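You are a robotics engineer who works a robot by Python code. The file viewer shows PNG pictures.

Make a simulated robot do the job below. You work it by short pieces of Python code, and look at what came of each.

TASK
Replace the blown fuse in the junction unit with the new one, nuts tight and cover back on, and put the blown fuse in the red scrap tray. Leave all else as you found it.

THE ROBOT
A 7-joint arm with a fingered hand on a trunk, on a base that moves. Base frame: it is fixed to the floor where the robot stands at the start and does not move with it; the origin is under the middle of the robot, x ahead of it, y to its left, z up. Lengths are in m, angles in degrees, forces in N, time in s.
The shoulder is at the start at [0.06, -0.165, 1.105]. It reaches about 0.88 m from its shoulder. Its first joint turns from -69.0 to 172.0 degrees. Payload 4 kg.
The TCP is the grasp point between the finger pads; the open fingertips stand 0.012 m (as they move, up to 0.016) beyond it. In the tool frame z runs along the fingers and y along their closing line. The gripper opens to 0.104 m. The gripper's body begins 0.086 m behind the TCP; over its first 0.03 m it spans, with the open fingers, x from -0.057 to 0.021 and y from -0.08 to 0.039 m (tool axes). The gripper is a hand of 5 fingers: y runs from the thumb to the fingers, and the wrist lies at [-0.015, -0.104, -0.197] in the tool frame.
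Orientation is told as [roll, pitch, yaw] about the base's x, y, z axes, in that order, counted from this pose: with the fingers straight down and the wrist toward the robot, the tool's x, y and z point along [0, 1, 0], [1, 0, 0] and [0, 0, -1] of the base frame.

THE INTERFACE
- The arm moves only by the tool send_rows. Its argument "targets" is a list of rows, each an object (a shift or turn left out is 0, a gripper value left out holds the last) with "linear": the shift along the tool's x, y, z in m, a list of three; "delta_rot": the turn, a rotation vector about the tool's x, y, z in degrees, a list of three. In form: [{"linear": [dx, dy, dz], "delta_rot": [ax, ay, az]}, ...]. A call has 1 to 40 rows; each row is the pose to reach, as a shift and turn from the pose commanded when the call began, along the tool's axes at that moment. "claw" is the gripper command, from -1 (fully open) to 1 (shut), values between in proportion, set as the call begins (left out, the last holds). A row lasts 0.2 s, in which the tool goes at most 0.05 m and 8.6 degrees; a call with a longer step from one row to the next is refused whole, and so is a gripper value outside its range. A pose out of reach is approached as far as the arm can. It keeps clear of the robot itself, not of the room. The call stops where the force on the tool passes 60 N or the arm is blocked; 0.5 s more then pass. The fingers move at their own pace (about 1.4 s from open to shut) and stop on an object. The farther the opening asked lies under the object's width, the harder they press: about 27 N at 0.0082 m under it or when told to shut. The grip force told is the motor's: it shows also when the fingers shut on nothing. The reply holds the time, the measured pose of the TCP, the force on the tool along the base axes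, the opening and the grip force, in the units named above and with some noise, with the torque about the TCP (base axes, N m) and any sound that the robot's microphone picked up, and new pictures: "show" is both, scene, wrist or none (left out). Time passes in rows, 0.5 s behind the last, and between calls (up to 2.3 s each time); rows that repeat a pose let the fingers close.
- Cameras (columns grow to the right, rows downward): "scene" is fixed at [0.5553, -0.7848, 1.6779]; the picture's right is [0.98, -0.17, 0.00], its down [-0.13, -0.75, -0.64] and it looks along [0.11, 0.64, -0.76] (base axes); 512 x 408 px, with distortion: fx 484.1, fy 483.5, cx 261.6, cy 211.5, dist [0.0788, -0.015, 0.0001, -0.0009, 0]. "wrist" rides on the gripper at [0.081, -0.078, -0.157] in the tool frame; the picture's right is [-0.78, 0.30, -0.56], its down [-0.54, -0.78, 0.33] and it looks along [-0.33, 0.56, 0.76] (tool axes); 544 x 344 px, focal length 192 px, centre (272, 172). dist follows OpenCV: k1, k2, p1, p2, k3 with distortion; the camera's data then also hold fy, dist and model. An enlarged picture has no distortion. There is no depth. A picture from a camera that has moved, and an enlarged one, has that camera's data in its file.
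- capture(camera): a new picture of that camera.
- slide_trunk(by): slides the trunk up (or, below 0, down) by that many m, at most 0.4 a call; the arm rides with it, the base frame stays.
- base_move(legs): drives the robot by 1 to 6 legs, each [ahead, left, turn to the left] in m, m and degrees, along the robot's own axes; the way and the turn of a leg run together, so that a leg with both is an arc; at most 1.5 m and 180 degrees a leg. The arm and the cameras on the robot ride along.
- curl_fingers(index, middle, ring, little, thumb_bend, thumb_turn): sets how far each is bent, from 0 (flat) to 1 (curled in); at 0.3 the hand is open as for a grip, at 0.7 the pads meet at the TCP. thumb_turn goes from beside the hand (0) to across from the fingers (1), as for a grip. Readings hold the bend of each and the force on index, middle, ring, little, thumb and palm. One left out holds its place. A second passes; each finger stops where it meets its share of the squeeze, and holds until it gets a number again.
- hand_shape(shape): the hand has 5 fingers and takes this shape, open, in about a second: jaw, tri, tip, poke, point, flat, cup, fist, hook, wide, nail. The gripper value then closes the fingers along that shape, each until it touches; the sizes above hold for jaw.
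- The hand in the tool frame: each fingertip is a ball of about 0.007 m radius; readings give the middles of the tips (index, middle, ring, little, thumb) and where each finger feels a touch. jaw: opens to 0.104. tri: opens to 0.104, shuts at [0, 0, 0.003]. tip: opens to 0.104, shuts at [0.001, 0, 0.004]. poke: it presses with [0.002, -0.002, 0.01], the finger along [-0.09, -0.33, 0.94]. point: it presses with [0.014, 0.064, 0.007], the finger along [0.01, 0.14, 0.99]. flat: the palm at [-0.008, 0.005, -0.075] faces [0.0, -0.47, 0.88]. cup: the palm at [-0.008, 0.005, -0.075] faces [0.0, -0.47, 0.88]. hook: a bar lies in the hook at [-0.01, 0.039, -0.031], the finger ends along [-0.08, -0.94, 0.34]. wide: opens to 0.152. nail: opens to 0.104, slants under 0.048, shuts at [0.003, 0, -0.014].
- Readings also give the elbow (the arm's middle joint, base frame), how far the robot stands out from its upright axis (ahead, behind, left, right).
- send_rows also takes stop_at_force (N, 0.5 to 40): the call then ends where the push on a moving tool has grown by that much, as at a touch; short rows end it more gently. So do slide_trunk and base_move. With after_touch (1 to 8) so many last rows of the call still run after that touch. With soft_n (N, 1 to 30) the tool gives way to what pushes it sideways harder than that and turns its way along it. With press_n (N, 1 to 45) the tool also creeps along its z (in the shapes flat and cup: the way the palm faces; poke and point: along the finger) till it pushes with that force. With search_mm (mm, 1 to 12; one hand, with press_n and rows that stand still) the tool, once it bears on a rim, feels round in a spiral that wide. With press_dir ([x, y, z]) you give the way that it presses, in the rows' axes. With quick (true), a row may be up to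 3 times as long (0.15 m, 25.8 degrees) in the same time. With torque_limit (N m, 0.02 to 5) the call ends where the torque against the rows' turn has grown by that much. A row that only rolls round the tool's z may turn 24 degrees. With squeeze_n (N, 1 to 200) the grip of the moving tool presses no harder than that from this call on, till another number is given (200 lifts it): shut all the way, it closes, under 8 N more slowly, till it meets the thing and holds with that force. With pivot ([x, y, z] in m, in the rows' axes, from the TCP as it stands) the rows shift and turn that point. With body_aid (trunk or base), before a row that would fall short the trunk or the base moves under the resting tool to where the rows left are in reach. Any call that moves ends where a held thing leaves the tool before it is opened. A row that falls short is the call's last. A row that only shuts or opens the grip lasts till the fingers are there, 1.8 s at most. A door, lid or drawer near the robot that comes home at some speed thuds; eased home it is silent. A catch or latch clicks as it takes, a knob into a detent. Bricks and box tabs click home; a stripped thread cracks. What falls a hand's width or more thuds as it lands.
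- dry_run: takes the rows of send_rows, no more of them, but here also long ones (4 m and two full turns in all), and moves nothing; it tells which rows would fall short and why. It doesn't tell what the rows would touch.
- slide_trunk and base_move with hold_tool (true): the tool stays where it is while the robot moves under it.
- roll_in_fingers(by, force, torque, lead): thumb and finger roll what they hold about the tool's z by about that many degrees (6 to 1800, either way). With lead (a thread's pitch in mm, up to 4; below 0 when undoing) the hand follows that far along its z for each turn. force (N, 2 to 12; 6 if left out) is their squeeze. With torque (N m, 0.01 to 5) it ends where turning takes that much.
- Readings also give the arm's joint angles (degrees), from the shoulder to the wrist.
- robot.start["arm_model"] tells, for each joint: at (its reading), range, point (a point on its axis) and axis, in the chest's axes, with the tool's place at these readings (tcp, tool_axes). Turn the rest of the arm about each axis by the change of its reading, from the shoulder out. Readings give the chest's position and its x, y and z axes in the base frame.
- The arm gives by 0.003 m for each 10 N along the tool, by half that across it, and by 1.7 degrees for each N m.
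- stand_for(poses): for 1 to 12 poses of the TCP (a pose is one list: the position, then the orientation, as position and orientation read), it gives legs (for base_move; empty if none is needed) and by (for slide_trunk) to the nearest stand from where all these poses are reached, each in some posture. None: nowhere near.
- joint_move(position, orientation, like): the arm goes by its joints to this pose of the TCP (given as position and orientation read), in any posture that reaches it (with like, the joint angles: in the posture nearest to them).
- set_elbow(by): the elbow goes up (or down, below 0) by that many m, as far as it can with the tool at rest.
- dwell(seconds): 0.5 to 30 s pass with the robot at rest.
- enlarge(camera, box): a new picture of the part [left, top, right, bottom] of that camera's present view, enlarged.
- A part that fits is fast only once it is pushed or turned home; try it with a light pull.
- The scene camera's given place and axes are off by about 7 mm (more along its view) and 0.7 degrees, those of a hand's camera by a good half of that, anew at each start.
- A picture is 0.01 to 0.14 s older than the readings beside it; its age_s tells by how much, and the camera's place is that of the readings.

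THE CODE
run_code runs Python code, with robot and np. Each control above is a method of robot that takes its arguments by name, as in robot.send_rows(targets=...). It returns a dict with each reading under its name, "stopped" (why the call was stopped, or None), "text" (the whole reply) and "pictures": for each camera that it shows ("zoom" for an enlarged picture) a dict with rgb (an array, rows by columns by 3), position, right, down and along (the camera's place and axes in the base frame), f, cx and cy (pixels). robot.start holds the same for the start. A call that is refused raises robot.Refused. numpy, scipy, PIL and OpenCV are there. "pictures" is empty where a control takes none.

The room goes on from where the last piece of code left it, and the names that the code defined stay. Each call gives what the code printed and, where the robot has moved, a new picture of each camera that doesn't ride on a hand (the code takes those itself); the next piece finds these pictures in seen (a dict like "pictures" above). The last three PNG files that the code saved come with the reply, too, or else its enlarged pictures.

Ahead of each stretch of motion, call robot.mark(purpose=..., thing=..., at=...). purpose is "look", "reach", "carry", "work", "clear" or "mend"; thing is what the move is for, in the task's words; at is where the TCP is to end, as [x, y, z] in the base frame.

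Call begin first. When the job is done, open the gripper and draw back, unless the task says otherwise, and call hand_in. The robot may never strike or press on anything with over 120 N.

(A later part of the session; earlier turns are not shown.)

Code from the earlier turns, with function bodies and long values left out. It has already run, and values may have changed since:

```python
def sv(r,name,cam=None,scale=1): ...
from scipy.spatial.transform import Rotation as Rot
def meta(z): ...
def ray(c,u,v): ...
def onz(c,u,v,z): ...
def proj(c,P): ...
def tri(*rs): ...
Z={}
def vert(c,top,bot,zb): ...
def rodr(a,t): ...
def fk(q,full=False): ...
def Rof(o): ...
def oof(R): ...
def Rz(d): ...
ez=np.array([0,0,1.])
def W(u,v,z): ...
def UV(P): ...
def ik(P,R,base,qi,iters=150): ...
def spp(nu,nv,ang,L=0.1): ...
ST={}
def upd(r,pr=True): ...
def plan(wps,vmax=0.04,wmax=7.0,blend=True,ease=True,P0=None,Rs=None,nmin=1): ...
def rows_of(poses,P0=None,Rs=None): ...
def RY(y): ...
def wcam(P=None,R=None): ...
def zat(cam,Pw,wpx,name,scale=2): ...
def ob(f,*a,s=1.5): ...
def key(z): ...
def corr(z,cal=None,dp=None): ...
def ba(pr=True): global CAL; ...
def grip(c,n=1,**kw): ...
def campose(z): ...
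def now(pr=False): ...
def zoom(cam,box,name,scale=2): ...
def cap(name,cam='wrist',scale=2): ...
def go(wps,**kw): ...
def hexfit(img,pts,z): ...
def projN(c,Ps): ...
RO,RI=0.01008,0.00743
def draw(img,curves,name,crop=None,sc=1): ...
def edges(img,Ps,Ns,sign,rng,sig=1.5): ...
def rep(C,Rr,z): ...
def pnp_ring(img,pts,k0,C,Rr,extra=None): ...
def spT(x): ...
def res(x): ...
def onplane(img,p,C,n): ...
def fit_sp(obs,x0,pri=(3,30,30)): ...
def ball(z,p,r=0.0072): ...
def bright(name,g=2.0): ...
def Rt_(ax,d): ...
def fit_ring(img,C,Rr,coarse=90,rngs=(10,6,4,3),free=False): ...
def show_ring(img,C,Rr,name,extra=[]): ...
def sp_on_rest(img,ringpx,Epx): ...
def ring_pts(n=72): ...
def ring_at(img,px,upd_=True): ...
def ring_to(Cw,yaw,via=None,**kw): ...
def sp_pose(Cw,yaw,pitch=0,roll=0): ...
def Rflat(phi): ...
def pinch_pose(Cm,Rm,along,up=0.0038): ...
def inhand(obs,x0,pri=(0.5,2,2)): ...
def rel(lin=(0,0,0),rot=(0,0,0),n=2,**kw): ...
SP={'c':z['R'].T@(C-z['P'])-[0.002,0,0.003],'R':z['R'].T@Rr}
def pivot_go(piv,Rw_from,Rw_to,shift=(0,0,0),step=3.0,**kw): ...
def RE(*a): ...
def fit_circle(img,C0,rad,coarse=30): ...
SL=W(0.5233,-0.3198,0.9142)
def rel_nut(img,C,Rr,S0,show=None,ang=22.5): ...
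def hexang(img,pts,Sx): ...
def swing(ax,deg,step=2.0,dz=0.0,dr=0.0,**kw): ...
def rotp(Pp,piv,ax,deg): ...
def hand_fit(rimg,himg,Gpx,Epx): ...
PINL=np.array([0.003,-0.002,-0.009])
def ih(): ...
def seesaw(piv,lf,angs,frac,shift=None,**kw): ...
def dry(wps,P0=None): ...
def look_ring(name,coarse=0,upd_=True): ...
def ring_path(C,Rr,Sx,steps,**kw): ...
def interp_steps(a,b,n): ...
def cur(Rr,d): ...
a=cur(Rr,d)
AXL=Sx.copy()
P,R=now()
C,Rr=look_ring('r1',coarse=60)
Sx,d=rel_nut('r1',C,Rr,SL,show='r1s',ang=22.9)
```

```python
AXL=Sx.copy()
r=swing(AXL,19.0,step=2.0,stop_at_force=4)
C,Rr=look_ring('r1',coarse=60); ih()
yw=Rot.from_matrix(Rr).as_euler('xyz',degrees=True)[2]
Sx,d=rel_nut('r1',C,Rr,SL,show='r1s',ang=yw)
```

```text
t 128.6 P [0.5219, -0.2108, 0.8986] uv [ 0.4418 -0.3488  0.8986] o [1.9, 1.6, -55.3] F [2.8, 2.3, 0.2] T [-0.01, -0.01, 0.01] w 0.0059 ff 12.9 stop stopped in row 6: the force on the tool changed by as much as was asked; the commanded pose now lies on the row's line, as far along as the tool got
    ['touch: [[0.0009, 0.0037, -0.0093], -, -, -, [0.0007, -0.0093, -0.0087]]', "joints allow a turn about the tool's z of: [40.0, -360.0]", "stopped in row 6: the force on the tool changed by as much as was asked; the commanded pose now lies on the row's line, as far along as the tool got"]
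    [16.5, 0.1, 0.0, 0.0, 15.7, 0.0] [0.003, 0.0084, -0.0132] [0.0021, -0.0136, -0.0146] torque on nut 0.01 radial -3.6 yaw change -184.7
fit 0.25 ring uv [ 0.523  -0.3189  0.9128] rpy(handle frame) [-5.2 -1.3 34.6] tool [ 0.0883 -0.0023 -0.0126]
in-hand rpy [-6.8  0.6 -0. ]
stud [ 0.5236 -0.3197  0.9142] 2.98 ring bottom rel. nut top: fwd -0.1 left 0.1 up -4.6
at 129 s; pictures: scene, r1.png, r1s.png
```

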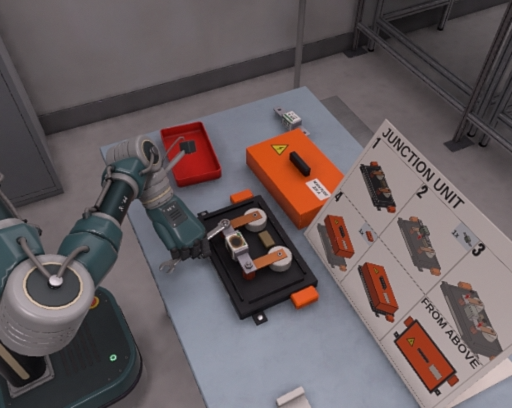

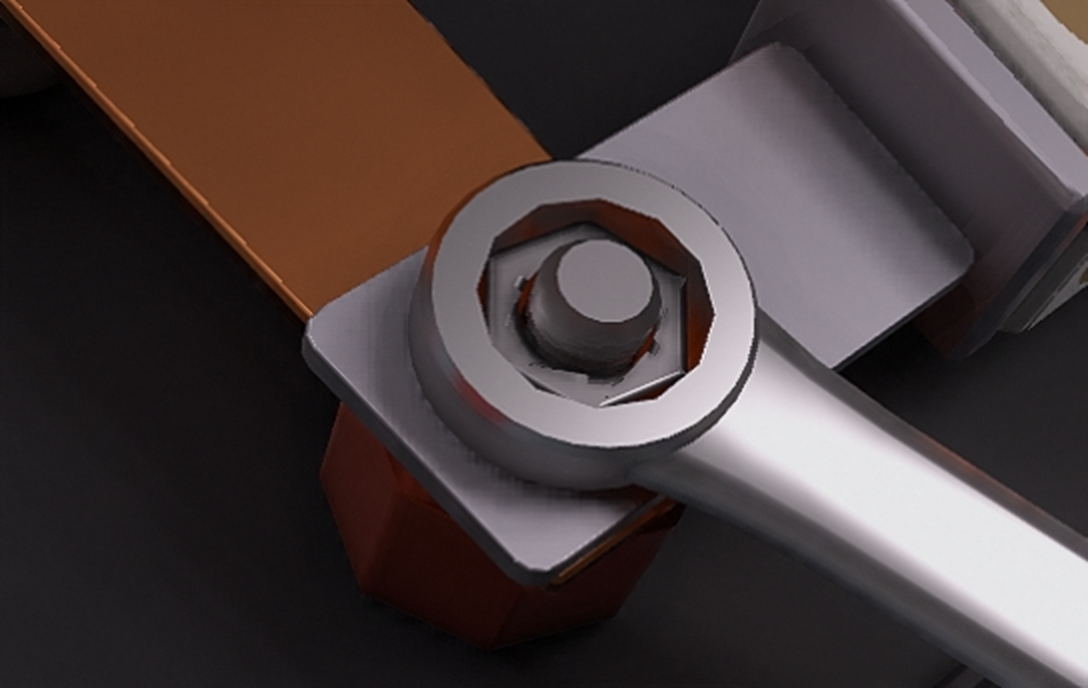

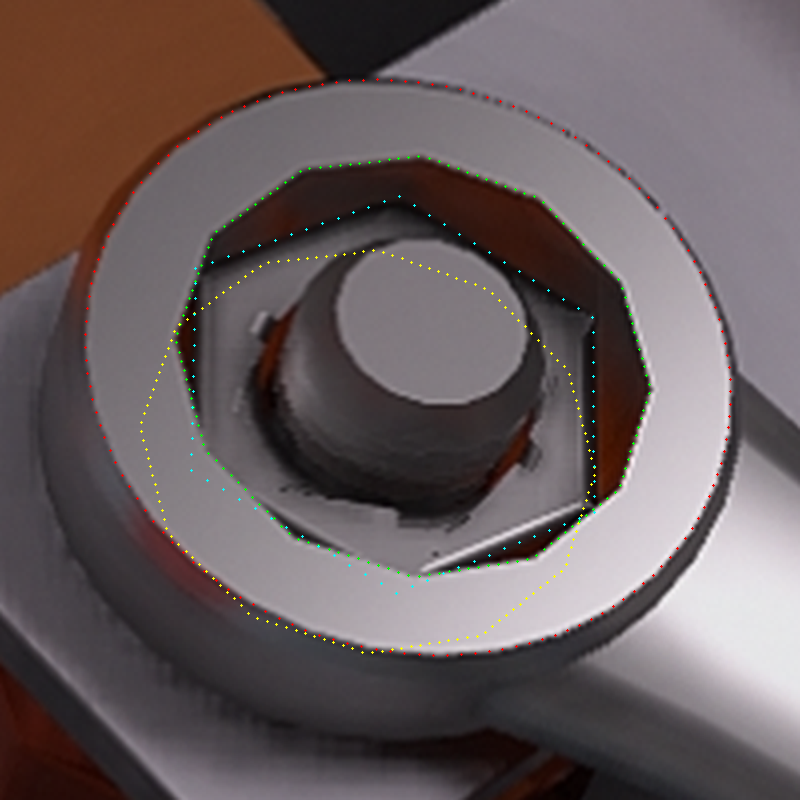

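```python
def swing(ax,deg,step=2.0,dz=0.0,dr=0.0,hold=0,**kw):
    P,R=now(); n=max(1,int(np.ceil(abs(deg)/step))); ps=[]; u_=(P-ax).copy();u_[2]=0;u_/=np.linalg.norm(u_)
    for i in range(1,n+1):
        Rd=Rz(deg*i/n); k=min(1,2*i/n); ps.append((ax+Rd@(P-ax+u_*dr*k)+[0,0,dz*k],Rd@R))
    ps+=[ps[-1]]*hold
    r=upd(robot.send_rows(targets=rows_of(ps),**kw)); F=np.array(r.get('mean force',r['wrist_force'])); P2=np.array(r['position'])
    u_=(P2-ax);u_[2]=0;u_/=np.linalg.norm(u_)
    print('   ',r['finger forces'],r['fingertips'][0],r['fingertips'][4],'torque on nut',round(-(np.cross(P2-ax,F)[2]+r['torque'][2]),2),'radial (outward on hand)',round(F@u_,1),'yaw change',round(Rot.from_matrix(ST['R']@R.T).as_rotvec(degrees=True)[2],1)); return r
AXL=Sx.copy()
r=swing(AXL,12.0,step=3.0,dr=-0.001,hold=2)
C,Rr=look_ring('r1',coarse=60); ih()
yw=Rot.from_matrix(Rr).as_euler('xyz',degrees=True)[2]
Sx,d=rel_nut('r1',C,Rr,SL,show='r1s',ang=yw)
```

```text
t 129.9 P [0.5328, -0.2259, 0.897] uv [ 0.448  -0.3664  0.897 ] o [1.5, 1.4, -42.5] F [-0.7, -0.3, 0.0] T [0.03, -0.02, -0.01] w 0.0059 ff 13.0 stop None
    ['mean force: [-0.65, -0.65, -0.52]', 'touch: [[0.0017, 0.0039, -0.0083], -, -, -, [0.0006, -0.0091, -0.0083]]', "joints allow a turn about the tool's z of: [60.0, -360.0]"]
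    [15.0, 0.0, 0.0, 0.0, 16.5, 0.0] [0.003, 0.0084, -0.0132] [0.0021, -0.0136, -0.0146] torque on nut 0.01 radial (outward on hand) 0.9 yaw change 3.7
fit 0.25 ring uv [ 0.5234 -0.3187  0.9134] rpy(handle frame) [-4.9 -0.4 46.5] tool [ 0.0883 -0.0014 -0.0135]
in-hand rpy [-6.3  1.2 -0.6]
stud [ 0.5241 -0.3196  0.9142] 2.98 ring bottom rel. nut top: fwd -0.1 left 0.5 up -4.1
at 130 s; pictures: scene, r1.png, r1s.png
```

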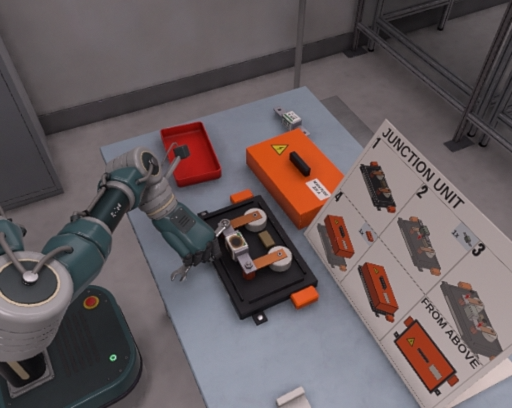

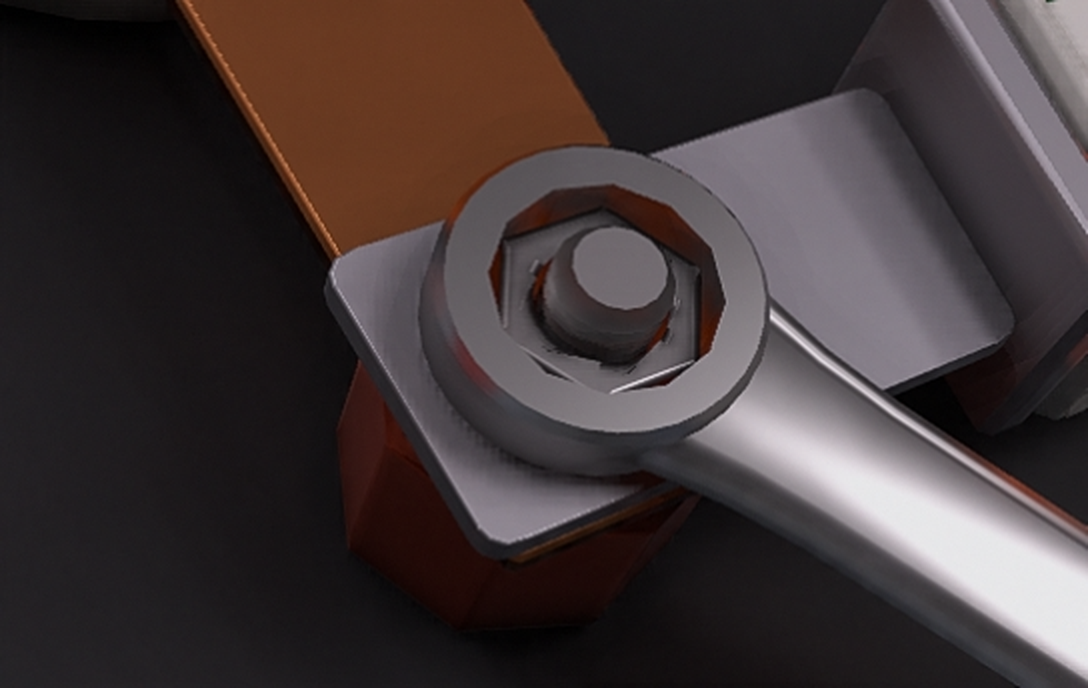

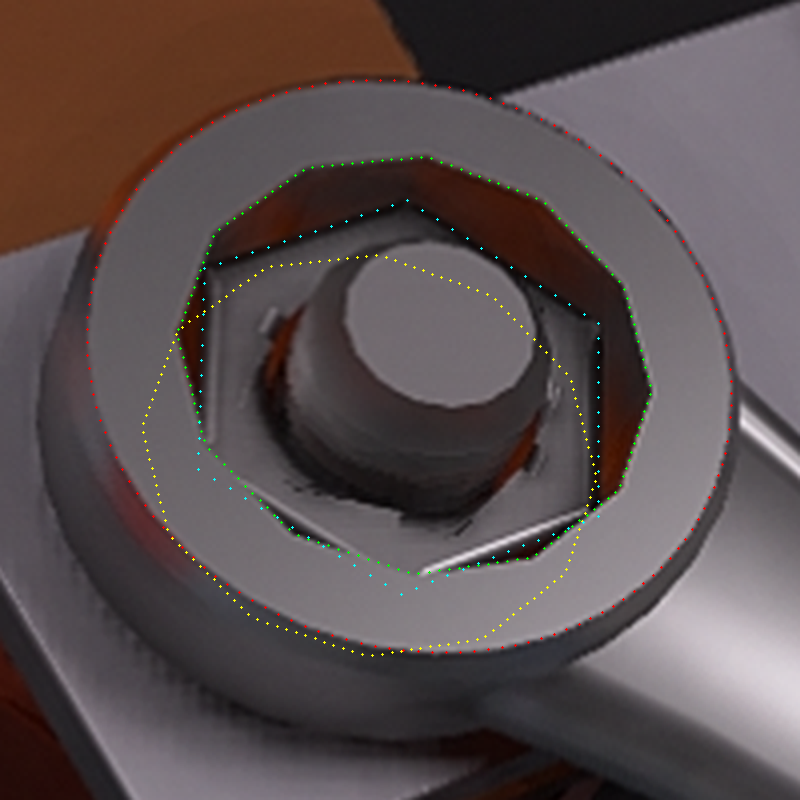

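```python
a=cur(Rr,d)
robot.mark(purpose='carry',thing='spanner, off the left nut',at=[float(x) for x in ST['P']+[0,0,0.006]])
r=ring_path(C,Rr,Sx,interp_steps(a,[a[0]-0.2,a[1]-0.2,a[2]+6,a[3]+1,a[4]-1,a[5]],4))
C,Rr=look_ring('r1',coarse=90); ih()
Sx,d=rel_nut('r1',C,Rr,SL,show='r1s',ang=46.5)
```

```text
t 131.0 P [0.533, -0.2239, 0.9006] uv [ 0.4487 -0.3645  0.9006] o [2.8, 2.4, -42.6] F [-0.9, -1.3, -0.5] T [0.02, 0.0, 0.01] w 0.0057 ff 13.1 stop None
    ['touch: [[0.0021, 0.0039, -0.01], -, -, -, [0.0012, -0.0089, -0.0089]]', "joints allow a turn about the tool's z of: [60.0, -360.0]"]
    [13.0, 0.0, 0.0, 0.1, 15.5, 0.0] [0.003, 0.0084, -0.0132] [0.0021, -0.0136, -0.0146]
fit 0.24 ring uv [ 0.5229 -0.3194  0.9126] rpy(handle frame) [-4.3  2.1 46. ] tool [ 0.0881 -0.0007 -0.0067]
in-hand rpy [-6.9  4.9 -1.2]
stud [ 0.5231 -0.3201  0.9142] 2.96 ring bottom rel. nut top: fwd -0.2 left 0.0 up -4.9
at 131 s; pictures: scene, r1.png, r1s.png
```

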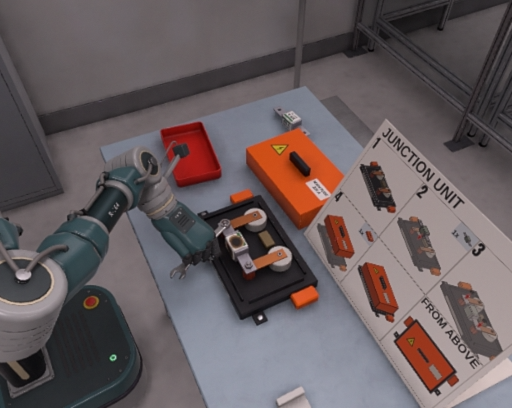

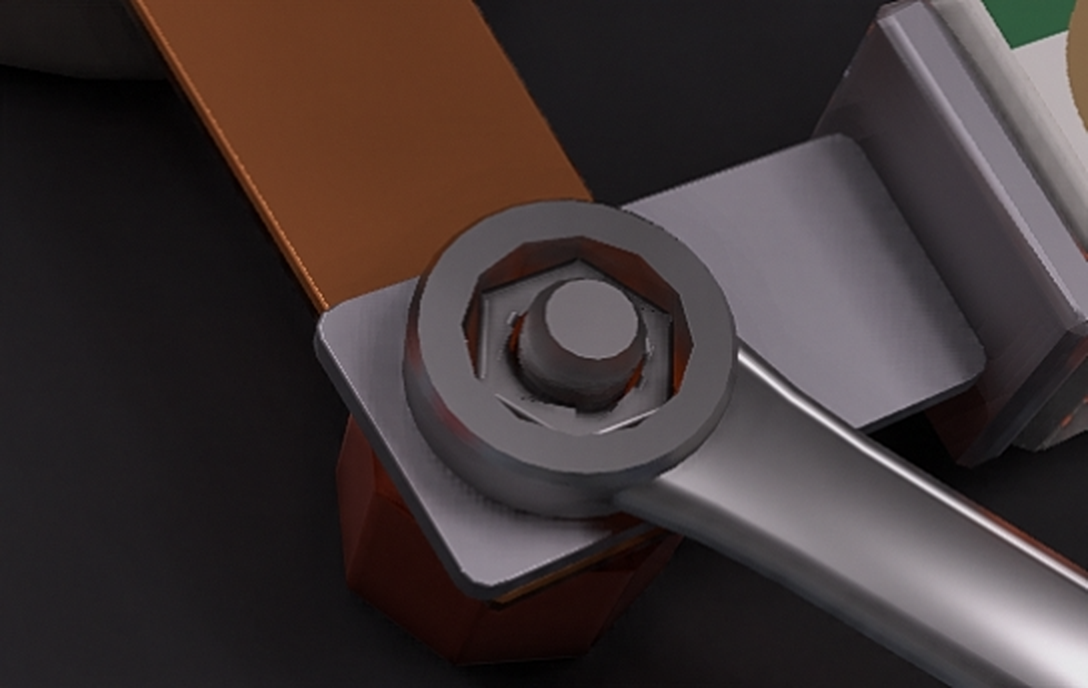

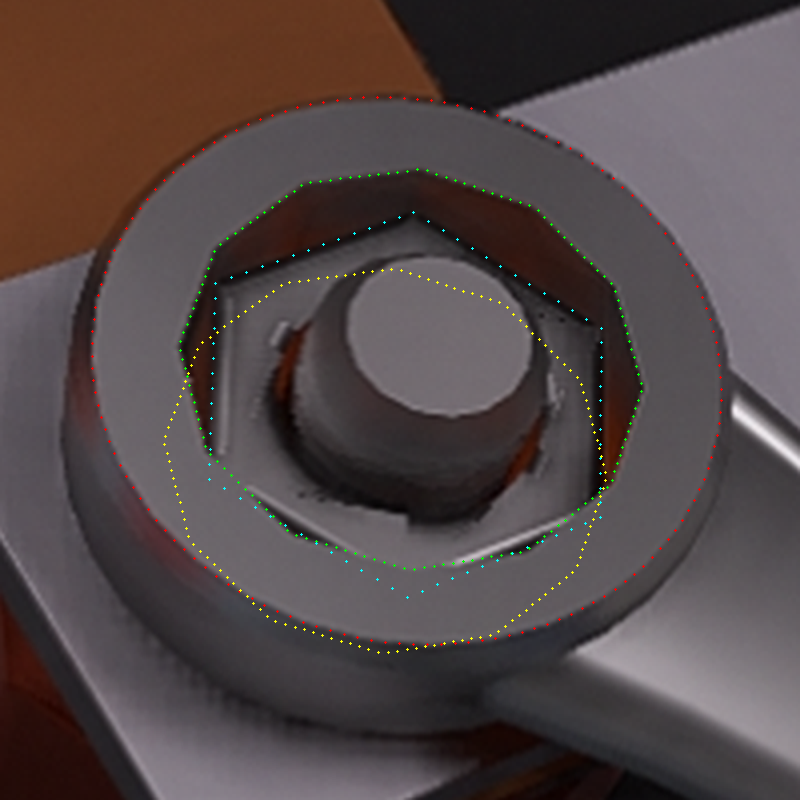

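```python
a=cur(Rr,d)
robot.mark(purpose='carry',thing='spanner, off the left nut',at=[float(x) for x in ST['P']+[0,0,0.006]])
r=ring_path(C,Rr,Sx,interp_steps(a,[a[0]-0.9,a[1],a[2]+6,a[3],a[4],a[5]],5))
C,Rr=look_ring('r1',coarse=90); ih()
Sx,d=rel_nut('r1',C,Rr,SL,show='r1s',ang=46.5)
```

```text
t 132.2 P [0.534, -0.2249, 0.9063] uv [ 0.4494 -0.3657  0.9063] o [2.9, 2.4, -42.6] F [0.9, 1.9, -0.9] T [0.02, 0.01, -0.02] w 0.0057 ff 13.2 stop None
    ['touch: [[0.0022, 0.0042, -0.009], -, -, -, [0.0006, -0.0091, -0.0086]]', "joints allow a turn about the tool's z of: [60.0, -360.0]"]
    [13.1, 0.0, 0.1, 0.0, 14.5, 0.1] [0.003, 0.0084, -0.0132] [0.0021, -0.0136, -0.0146]
fit 0.29 ring uv [ 0.5225 -0.3194  0.9119] rpy(handle frame) [-4.2  4.8 46. ] tool [ 0.0879 -0.0009 -0.0015]
in-hand rpy [-6.6  7.6 -1.2]
stud [ 0.5221 -0.3199  0.9142] 2.95 ring bottom rel. nut top: fwd -0.2 left -0.3 up -5.6
at 132 s; pictures: scene, r1.png, r1s.png
```

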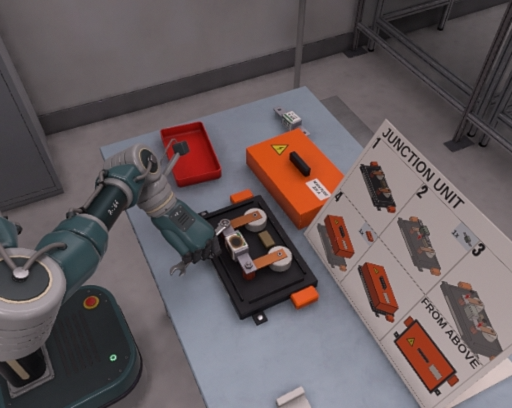

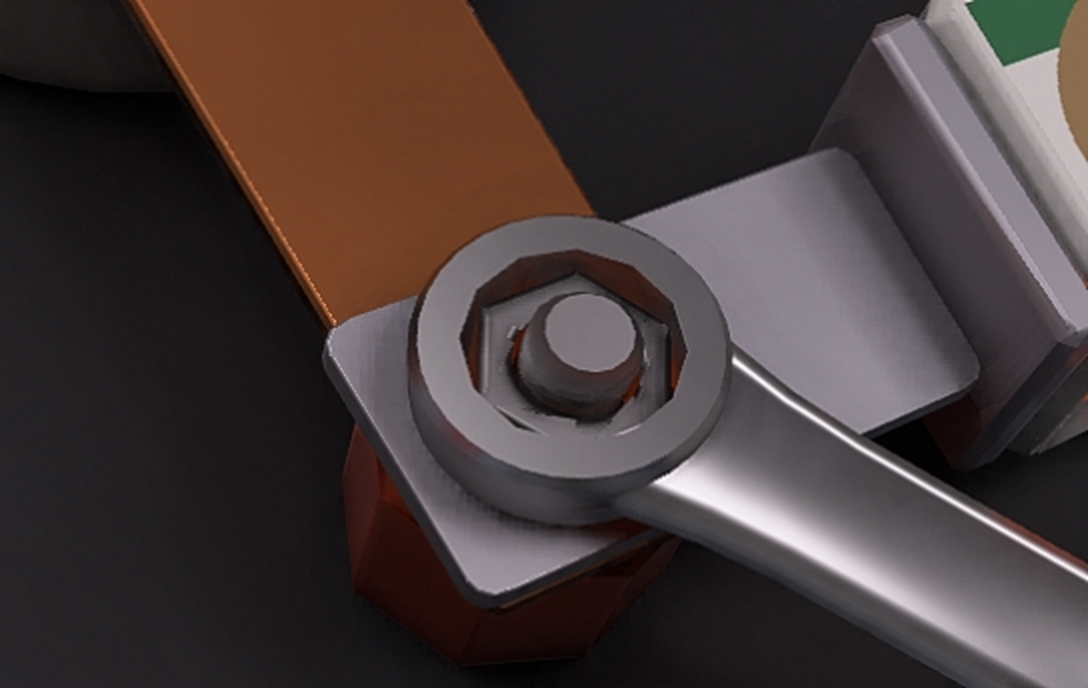

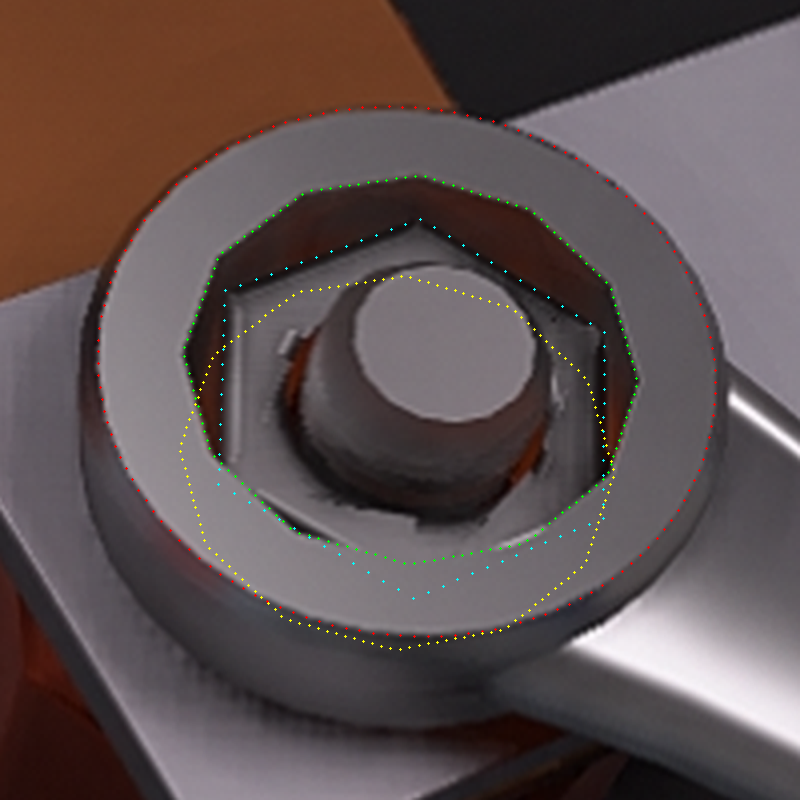

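```python
a=cur(Rr,d); print(np.round(a,1))
robot.mark(purpose='carry',thing='spanner, off the left nut',at=[float(x) for x in ST['P']+[0,0,0.016]])
r=ring_path(C,Rr,Sx,interp_steps(a,[a[0]+1.1,a[1]+0.2,a[2]+5,a[3],13,a[5]],6))
C,Rr=look_ring('r1',coarse=90); ih()
Sx,d=rel_nut('r1',C,Rr,SL,show='r1s',ang=46.5)
```

```text
[-0.2 -0.3 -5.6 -4.2  4.8 46. ]
t 133.8 P [0.5335, -0.2237, 0.9182] uv [ 0.4493 -0.3644  0.9182] o [-5.6, 2.7, -42.6] F [-3.0, -3.2, -18.7] T [0.01, -0.07, -0.01] w 0.0004 ff 5.3 stop None
    ['touch: [[-0.0005, 0.0038, -0.0048], -, -, -, [-0.0004, -0.0095, -0.0052]]', "joints allow a turn about the tool's z of: [60.0, -80.0]"]
    [10.3, 0.0, 0.0, 0.1, 15.3, 0.0] [0.0036, 0.0086, -0.0107] [0.0026, -0.0135, -0.0127]
fit 0.28 ring uv [ 0.5239 -0.3195  0.9141] rpy(handle frame) [-1.2 10.7 46.4] tool [ 0.0882 -0.0003 -0.004 ]
in-hand rpy [-3.8  5.1 -1. ]
stud [ 0.5231 -0.3207  0.9142] 2.99 ring bottom rel. nut top: fwd -0.4 left 0.4 up -3.3
at 134 s; pictures: scene, r1.png, r1s.png
```

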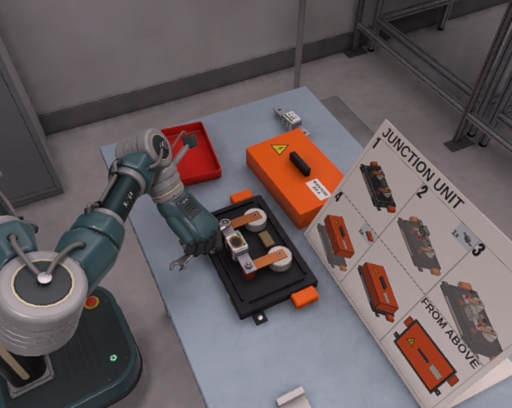

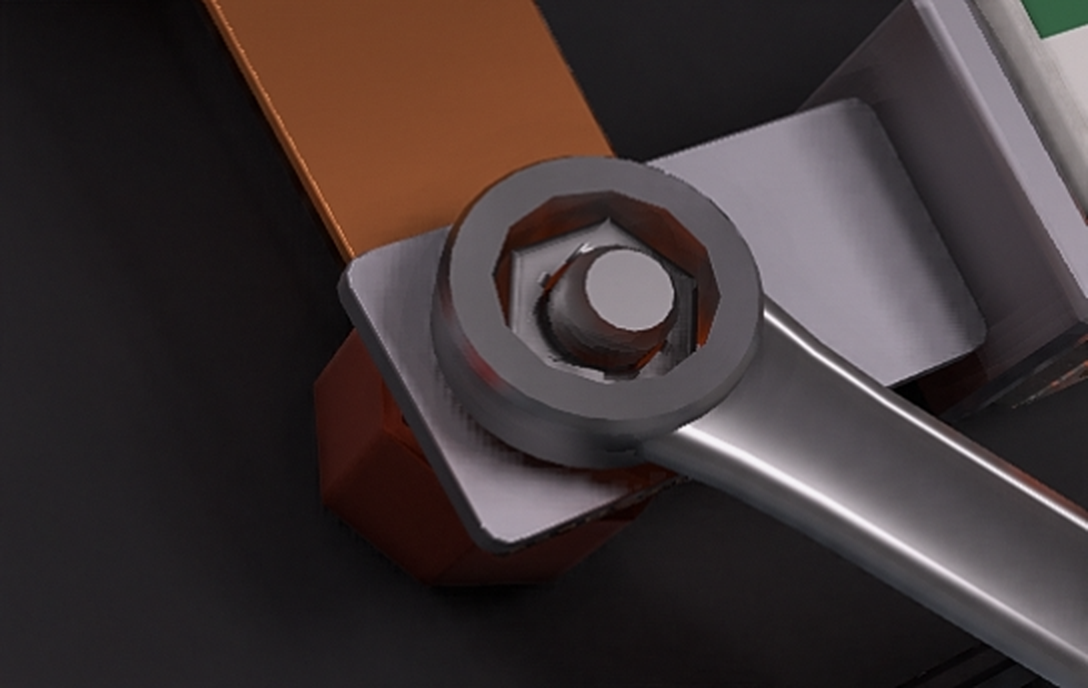

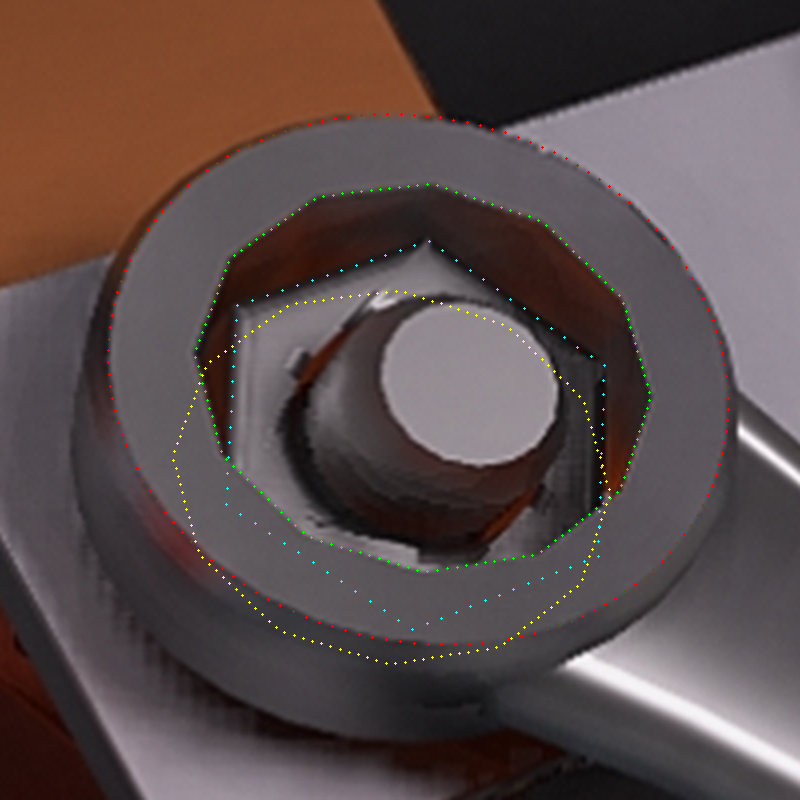

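```python
P,R=now()
robot.mark(purpose='mend',thing='spanner, cocked on the left nut',at=[float(x) for x in P-[0,0,0.002]])
fw=np.array([np.cos(np.radians(46.4)),np.sin(np.radians(46.4)),0]); lf=np.cross(ez,fw)
ps=[(P+[0,0,-0.003]+fw*0.0003,R),(P+[0,0,-0.006]+fw*0.0005,R),(P+[0,0,-0.0075]+fw*0.0005,R)]
r=upd(robot.send_rows(targets=rows_of(ps))); print(r['finger forces'],r['fingertips'][0],r['fingertips'][4])
C,Rr=look_ring('r1',coarse=90); ih()
Sx,d=rel_nut('r1',C,Rr,SL,show='r1s',ang=46.5)
z=Z['r1']; Cm=C+Rr@[0,0,-0.0045]; Ph=z['R'].T@(Cm+Rr@[-0.085,0,0]-z['P']); print('handle at pinch, tool frame',Ph.round(4))
```

```text
t 134.5 P [0.5369, -0.2227, 0.9262] uv [ 0.4528 -0.3644  0.9262] o [-5.0, 2.4, -42.7] F [0.4, -0.5, 0.2] T [-0.02, 0.02, 0.0] w 0.0 ff 10.8 stop stopped in row 2: the held thing left the tool; the commanded pose is now the measured one
    ["joints allow a turn about the tool's z of: [60.0, -70.0]", 'stopped in row 2: the held thing left the tool; the commanded pose is now the measured one']
[0.1, 0.1, 0.0, 0.0, 0.0, 0.0] [0.0038, 0.003, -0.0147] [0.0024, -0.0086, -0.0162]
fit 0.29 ring uv [ 0.5238 -0.3187  0.9142] rpy(handle frame) [-0.7  7.4 45.7] tool [ 0.0857 -0.0007  0.0054]
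in-hand rpy [-2.9  2.3 -1.7]
stud [ 0.5233 -0.3197  0.9142] 2.98 ring bottom rel. nut top: fwd -0.2 left 0.5 up -3.2
handle at pinch, tool frame [ 0.0006 -0.0031  0.0066]
at 135 s; pictures: scene, r1.png, r1s.png
```

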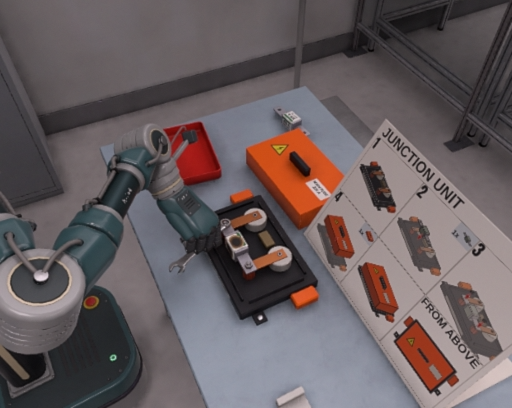

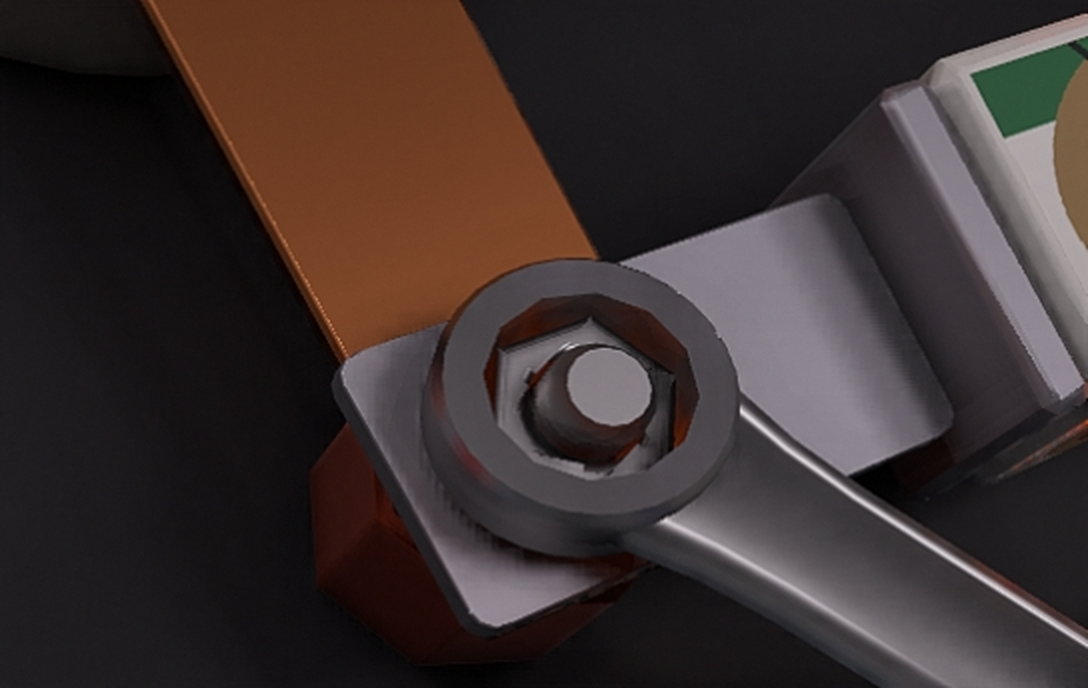

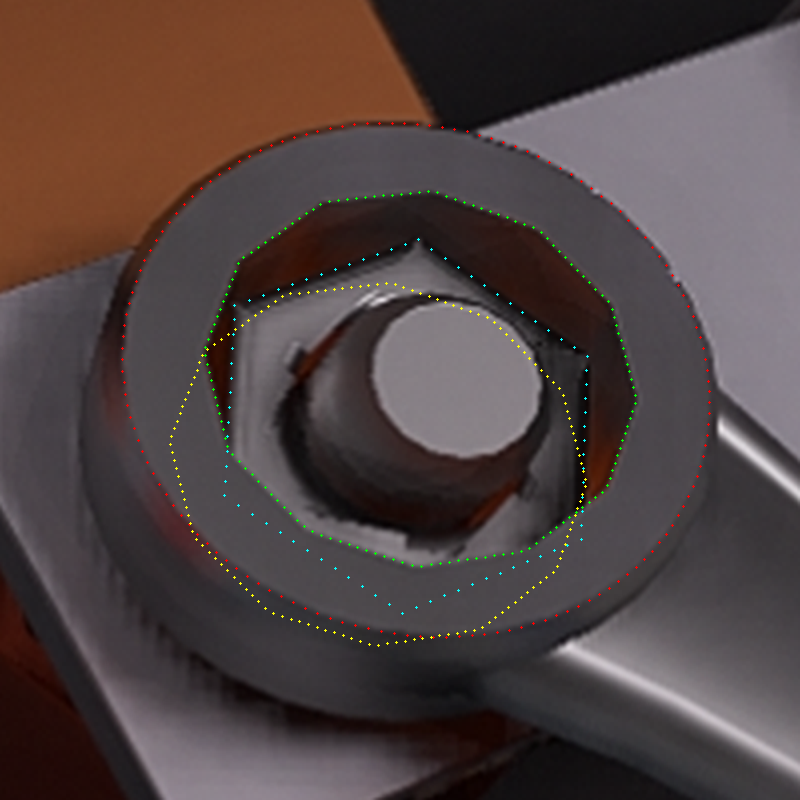

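```python
Cm=C+Rr@[0,0,-0.0045]
Pp,Rp=pinch_pose(Cm,Rr,0.085,0.0030)
print(UV(Pp),oof(Rp))
CL0,RL0=C.copy(),Rr.copy()
robot.mark(purpose='mend',thing='spanner, grip it anew',at=[float(x) for x in Pp])
r=go([(Pp,Rp)],vmax=0.006,wmax=7,claw=0.5)
P,R=now(); SP.update(c=R.T@(CL0-P),R=R.T@RL0)
C,Rr=look_ring('r1',coarse=60); ih()
def hpin(img,C,Rr,along=0.085):
    z=Z[img]; Cm=C+Rr@[0,0,-0.0045]; Ph=z['R'].T@(Cm+Rr@[-along,0,0]-z['P']); print('handle at pinch, tool frame',Ph.round(4)); return Ph
hpin('r1',C,Rr); print(r['fingertips'][0],r['fingertips'][4])
Sx,d=rel_nut('r1',C,Rr,SL,show='r1s',ang=46.5)
zat('wrist',P+R@PINL,120,'pin'); print(RI)
```

```text
[ 0.4466 -0.3631  0.9098] [-171.415   -13.2433  147.3567]
t 135.9 P [0.5316, -0.2225, 0.9087] uv [ 0.4478 -0.3628  0.9087] o [-7.6, -0.5, -43.9] F [-1.6, -0.3, -0.5] T [-0.02, 0.02, 0.01] w 0.0264 ff 0.1 stop None
    ["joints allow a turn about the tool's z of: [50.0, -80.0]"]
    err mm [ 1.1  0.7 -1.1] q [29.1, 73.5, -51.7, 130.8, 33.7, -106.6, 111.7]
    settled err mm [-0.1 -0.  -0.6] [0.07 0.07 0.06]
fit 0.11 ring uv [ 0.5226 -0.3198  0.9138] rpy(handle frame) [ 0.4 -7.7 45.9] tool [ 0.0863 -0.0001 -0.0158]
in-hand rpy [  1. -15.   0.]
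handle at pinch, tool frame [ 0.0053 -0.0002  0.0106]
[0.0014, 0.0209, -0.0145] [0.0019, -0.0206, -0.0146]
stud [ 0.5236 -0.32    0.9142] 2.98 ring bottom rel. nut top: fwd 0.4 left 0.7 up -3.6
0.00743
at 136 s; pictures: scene, r1.png, r1s.png, pin.png
```

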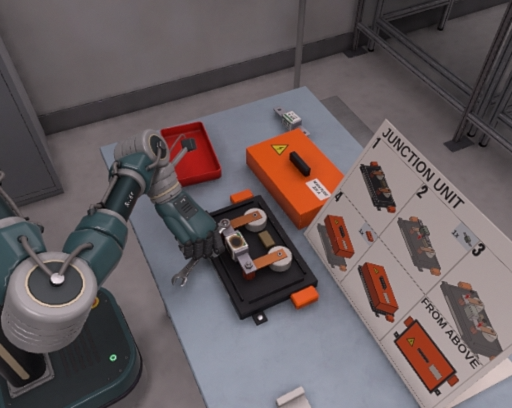

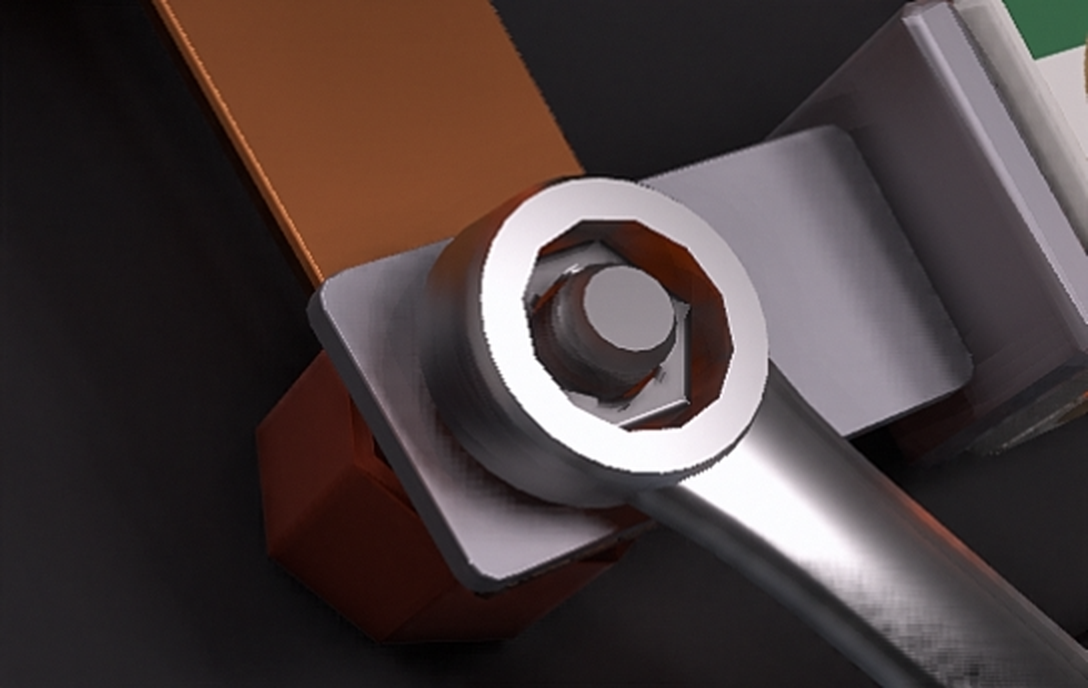

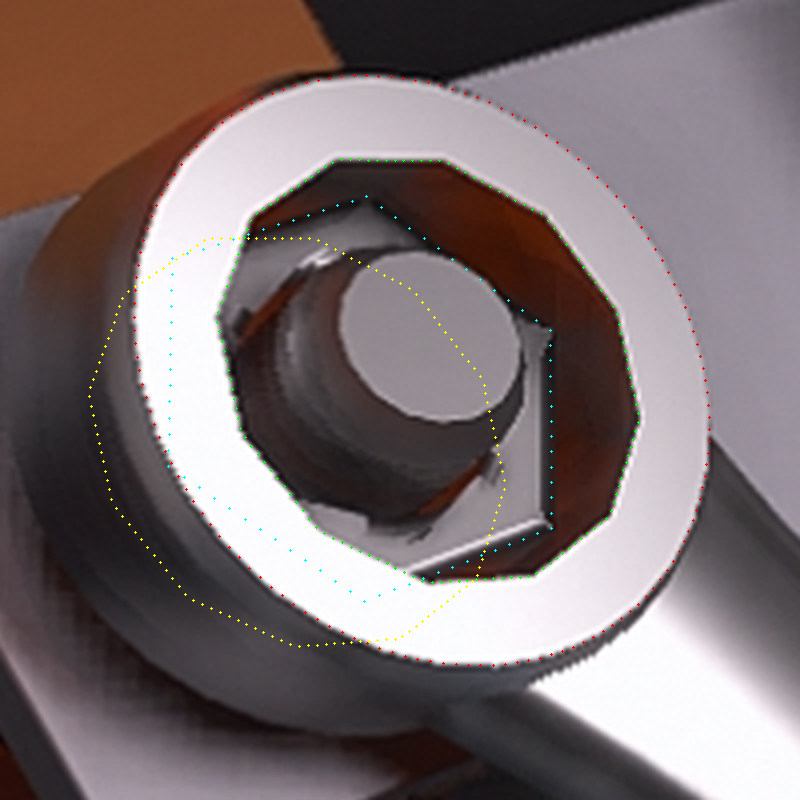

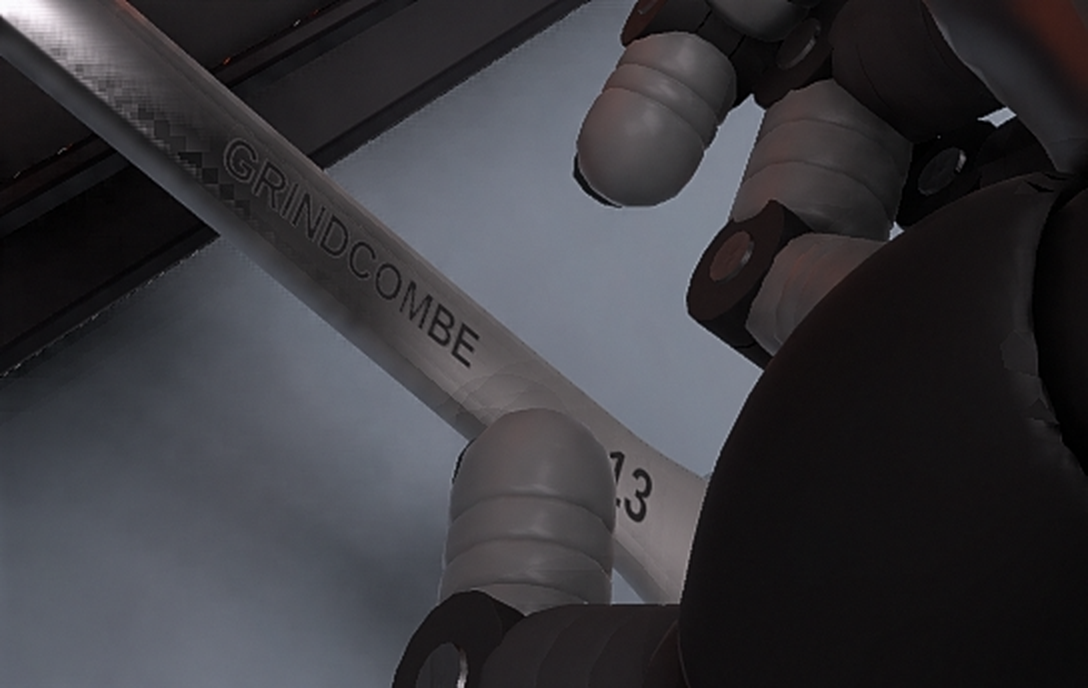

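```python
Cm=C+Rr@[0,0,-0.0045]
Pp,Rp=pinch_pose(Cm,Rr,0.085,0.0026)
print(UV(Pp),oof(Rp))
CL0,RL0=C.copy(),Rr.copy()
robot.mark(purpose='mend',thing='spanner, grip it anew',at=[float(x) for x in Pp])
r=go([(Pp,Rp)],vmax=0.01,wmax=6)
P,R=now(); SP.update(c=R.T@(CL0-P),R=R.T@RL0)
C,Rr=look_ring('r1',coarse=60); ih()
hpin('r1',C,Rr); print(r['fingertips'][0],r['fingertips'][4])
Sx,d=rel_nut('r1',C,Rr,SL,show='r1s',ang=46.5)
```

```text
[ 0.449  -0.3621  0.8861] [173.3692 -10.899  150.804 ]
t 137.3 P [0.5334, -0.2216, 0.8858] uv [ 0.4498 -0.3624  0.8858] o [7.8, 0.4, -43.9] F [-0.7, -0.4, 0.1] T [-0.01, -0.01, 0.02] w 0.0264 ff 0.0 stop None
    ["joints allow a turn about the tool's z of: [60.0, -360.0]"]
    err mm [ 0.8 -0.1 -0.3] q [19.8, 82.5, -53.0, 133.7, 25.2, -85.4, 126.8]
    settled err mm [ 0.2 -1.  -0.2] [ 0.21 -0.05 -0.15]
fit 0.19 ring uv [ 0.5222 -0.3202  0.9137] rpy(handle frame) [ 0.  -6.7 46.2] tool [ 0.0879 -0.0015 -0.016 ]
in-hand rpy [-0.5  1.2  0.4]
handle at pinch, tool frame [ 0.0029 -0.0009 -0.0133]
[0.0014, 0.0209, -0.0145] [0.0019, -0.0206, -0.0146]
stud [ 0.5235 -0.3202  0.9142] 2.97 ring bottom rel. nut top: fwd -0.0 left 0.6 up -3.7
at 137 s; pictures: scene, r1.png, r1s.png
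```

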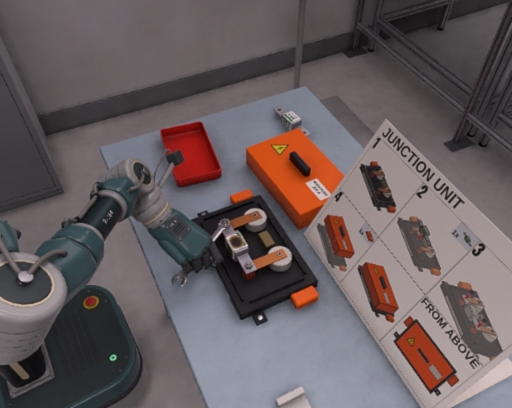

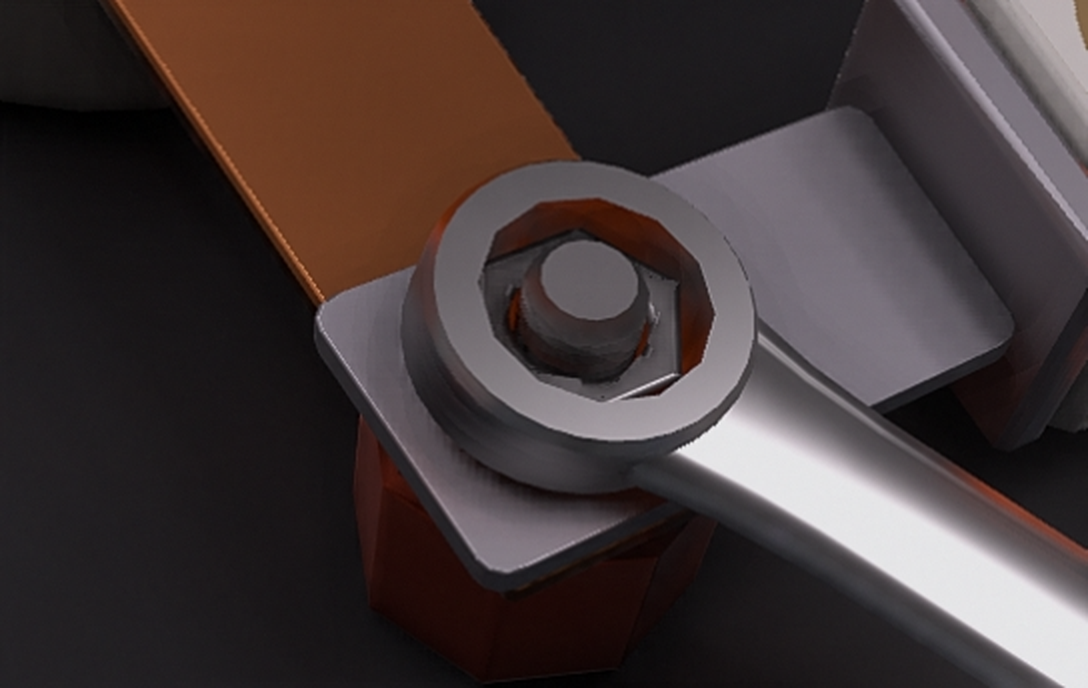

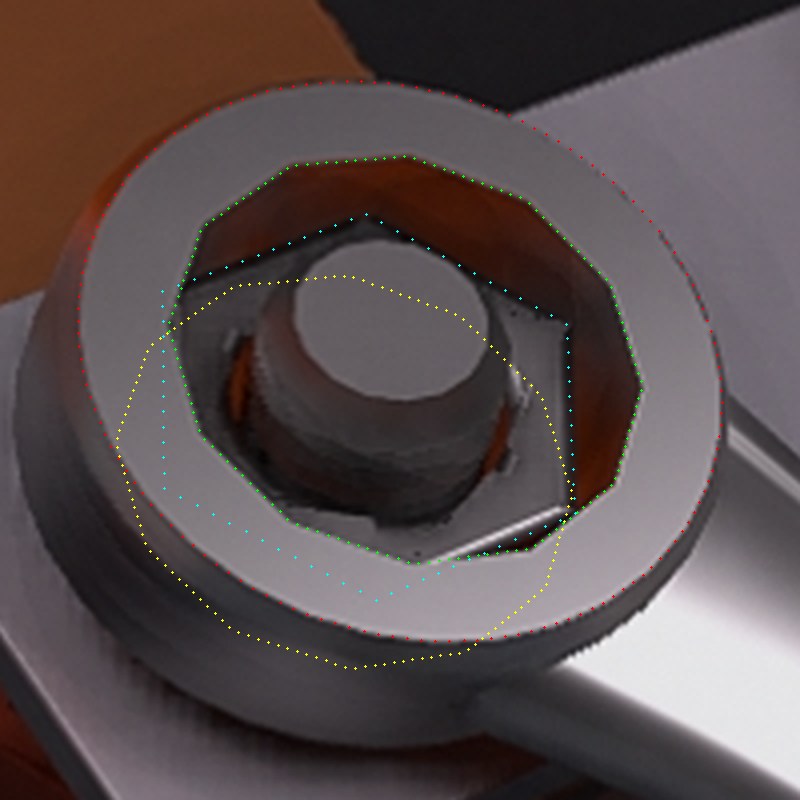

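```python
r=grip(1,squeeze_n=10)
print(r['finger forces'],r['fingertips'][0],r['fingertips'][4])
C,Rr=look_ring('r1',coarse=60); ih(); hpin('r1',C,Rr)
Sx,d=rel_nut('r1',C,Rr,SL,ang=46.5)
```

```text
t 139.4 P [0.5332, -0.2216, 0.8859] uv [ 0.4496 -0.3623  0.8859] o [7.8, 0.4, -43.9] F [-0.8, -0.6, 0.9] T [0.02, -0.04, 0.0] w 0.0067 ff 5.0 stop None
    ['mean force: [-0.27, -0.03, 0.41]', 'touch: [[0.0015, 0.005, -0.0107], -, -, -, [0.0011, -0.0078, -0.0091]]', "joints allow a turn about the tool's z of: [60.0, -360.0]"]
[7.5, 0.1, 0.0, 0.0, 7.9, 0.1] [0.0033, 0.0105, -0.0129] [0.0026, -0.014, -0.0145]
fit 0.19 ring uv [ 0.5221 -0.3203  0.9138] rpy(handle frame) [-0.2 -9.  45.7] tool [ 0.0879 -0.0013 -0.0159]
in-hand rpy [-0.7 -1.2 -0.1]
handle at pinch, tool frame [ 0.003  -0.0014 -0.0097]
stud [ 0.5235 -0.3202  0.9142] 2.97 ring bottom rel. nut top: fwd 0.2 left 0.5 up -3.6
at 139 s; pictures: scene, r1.png
```

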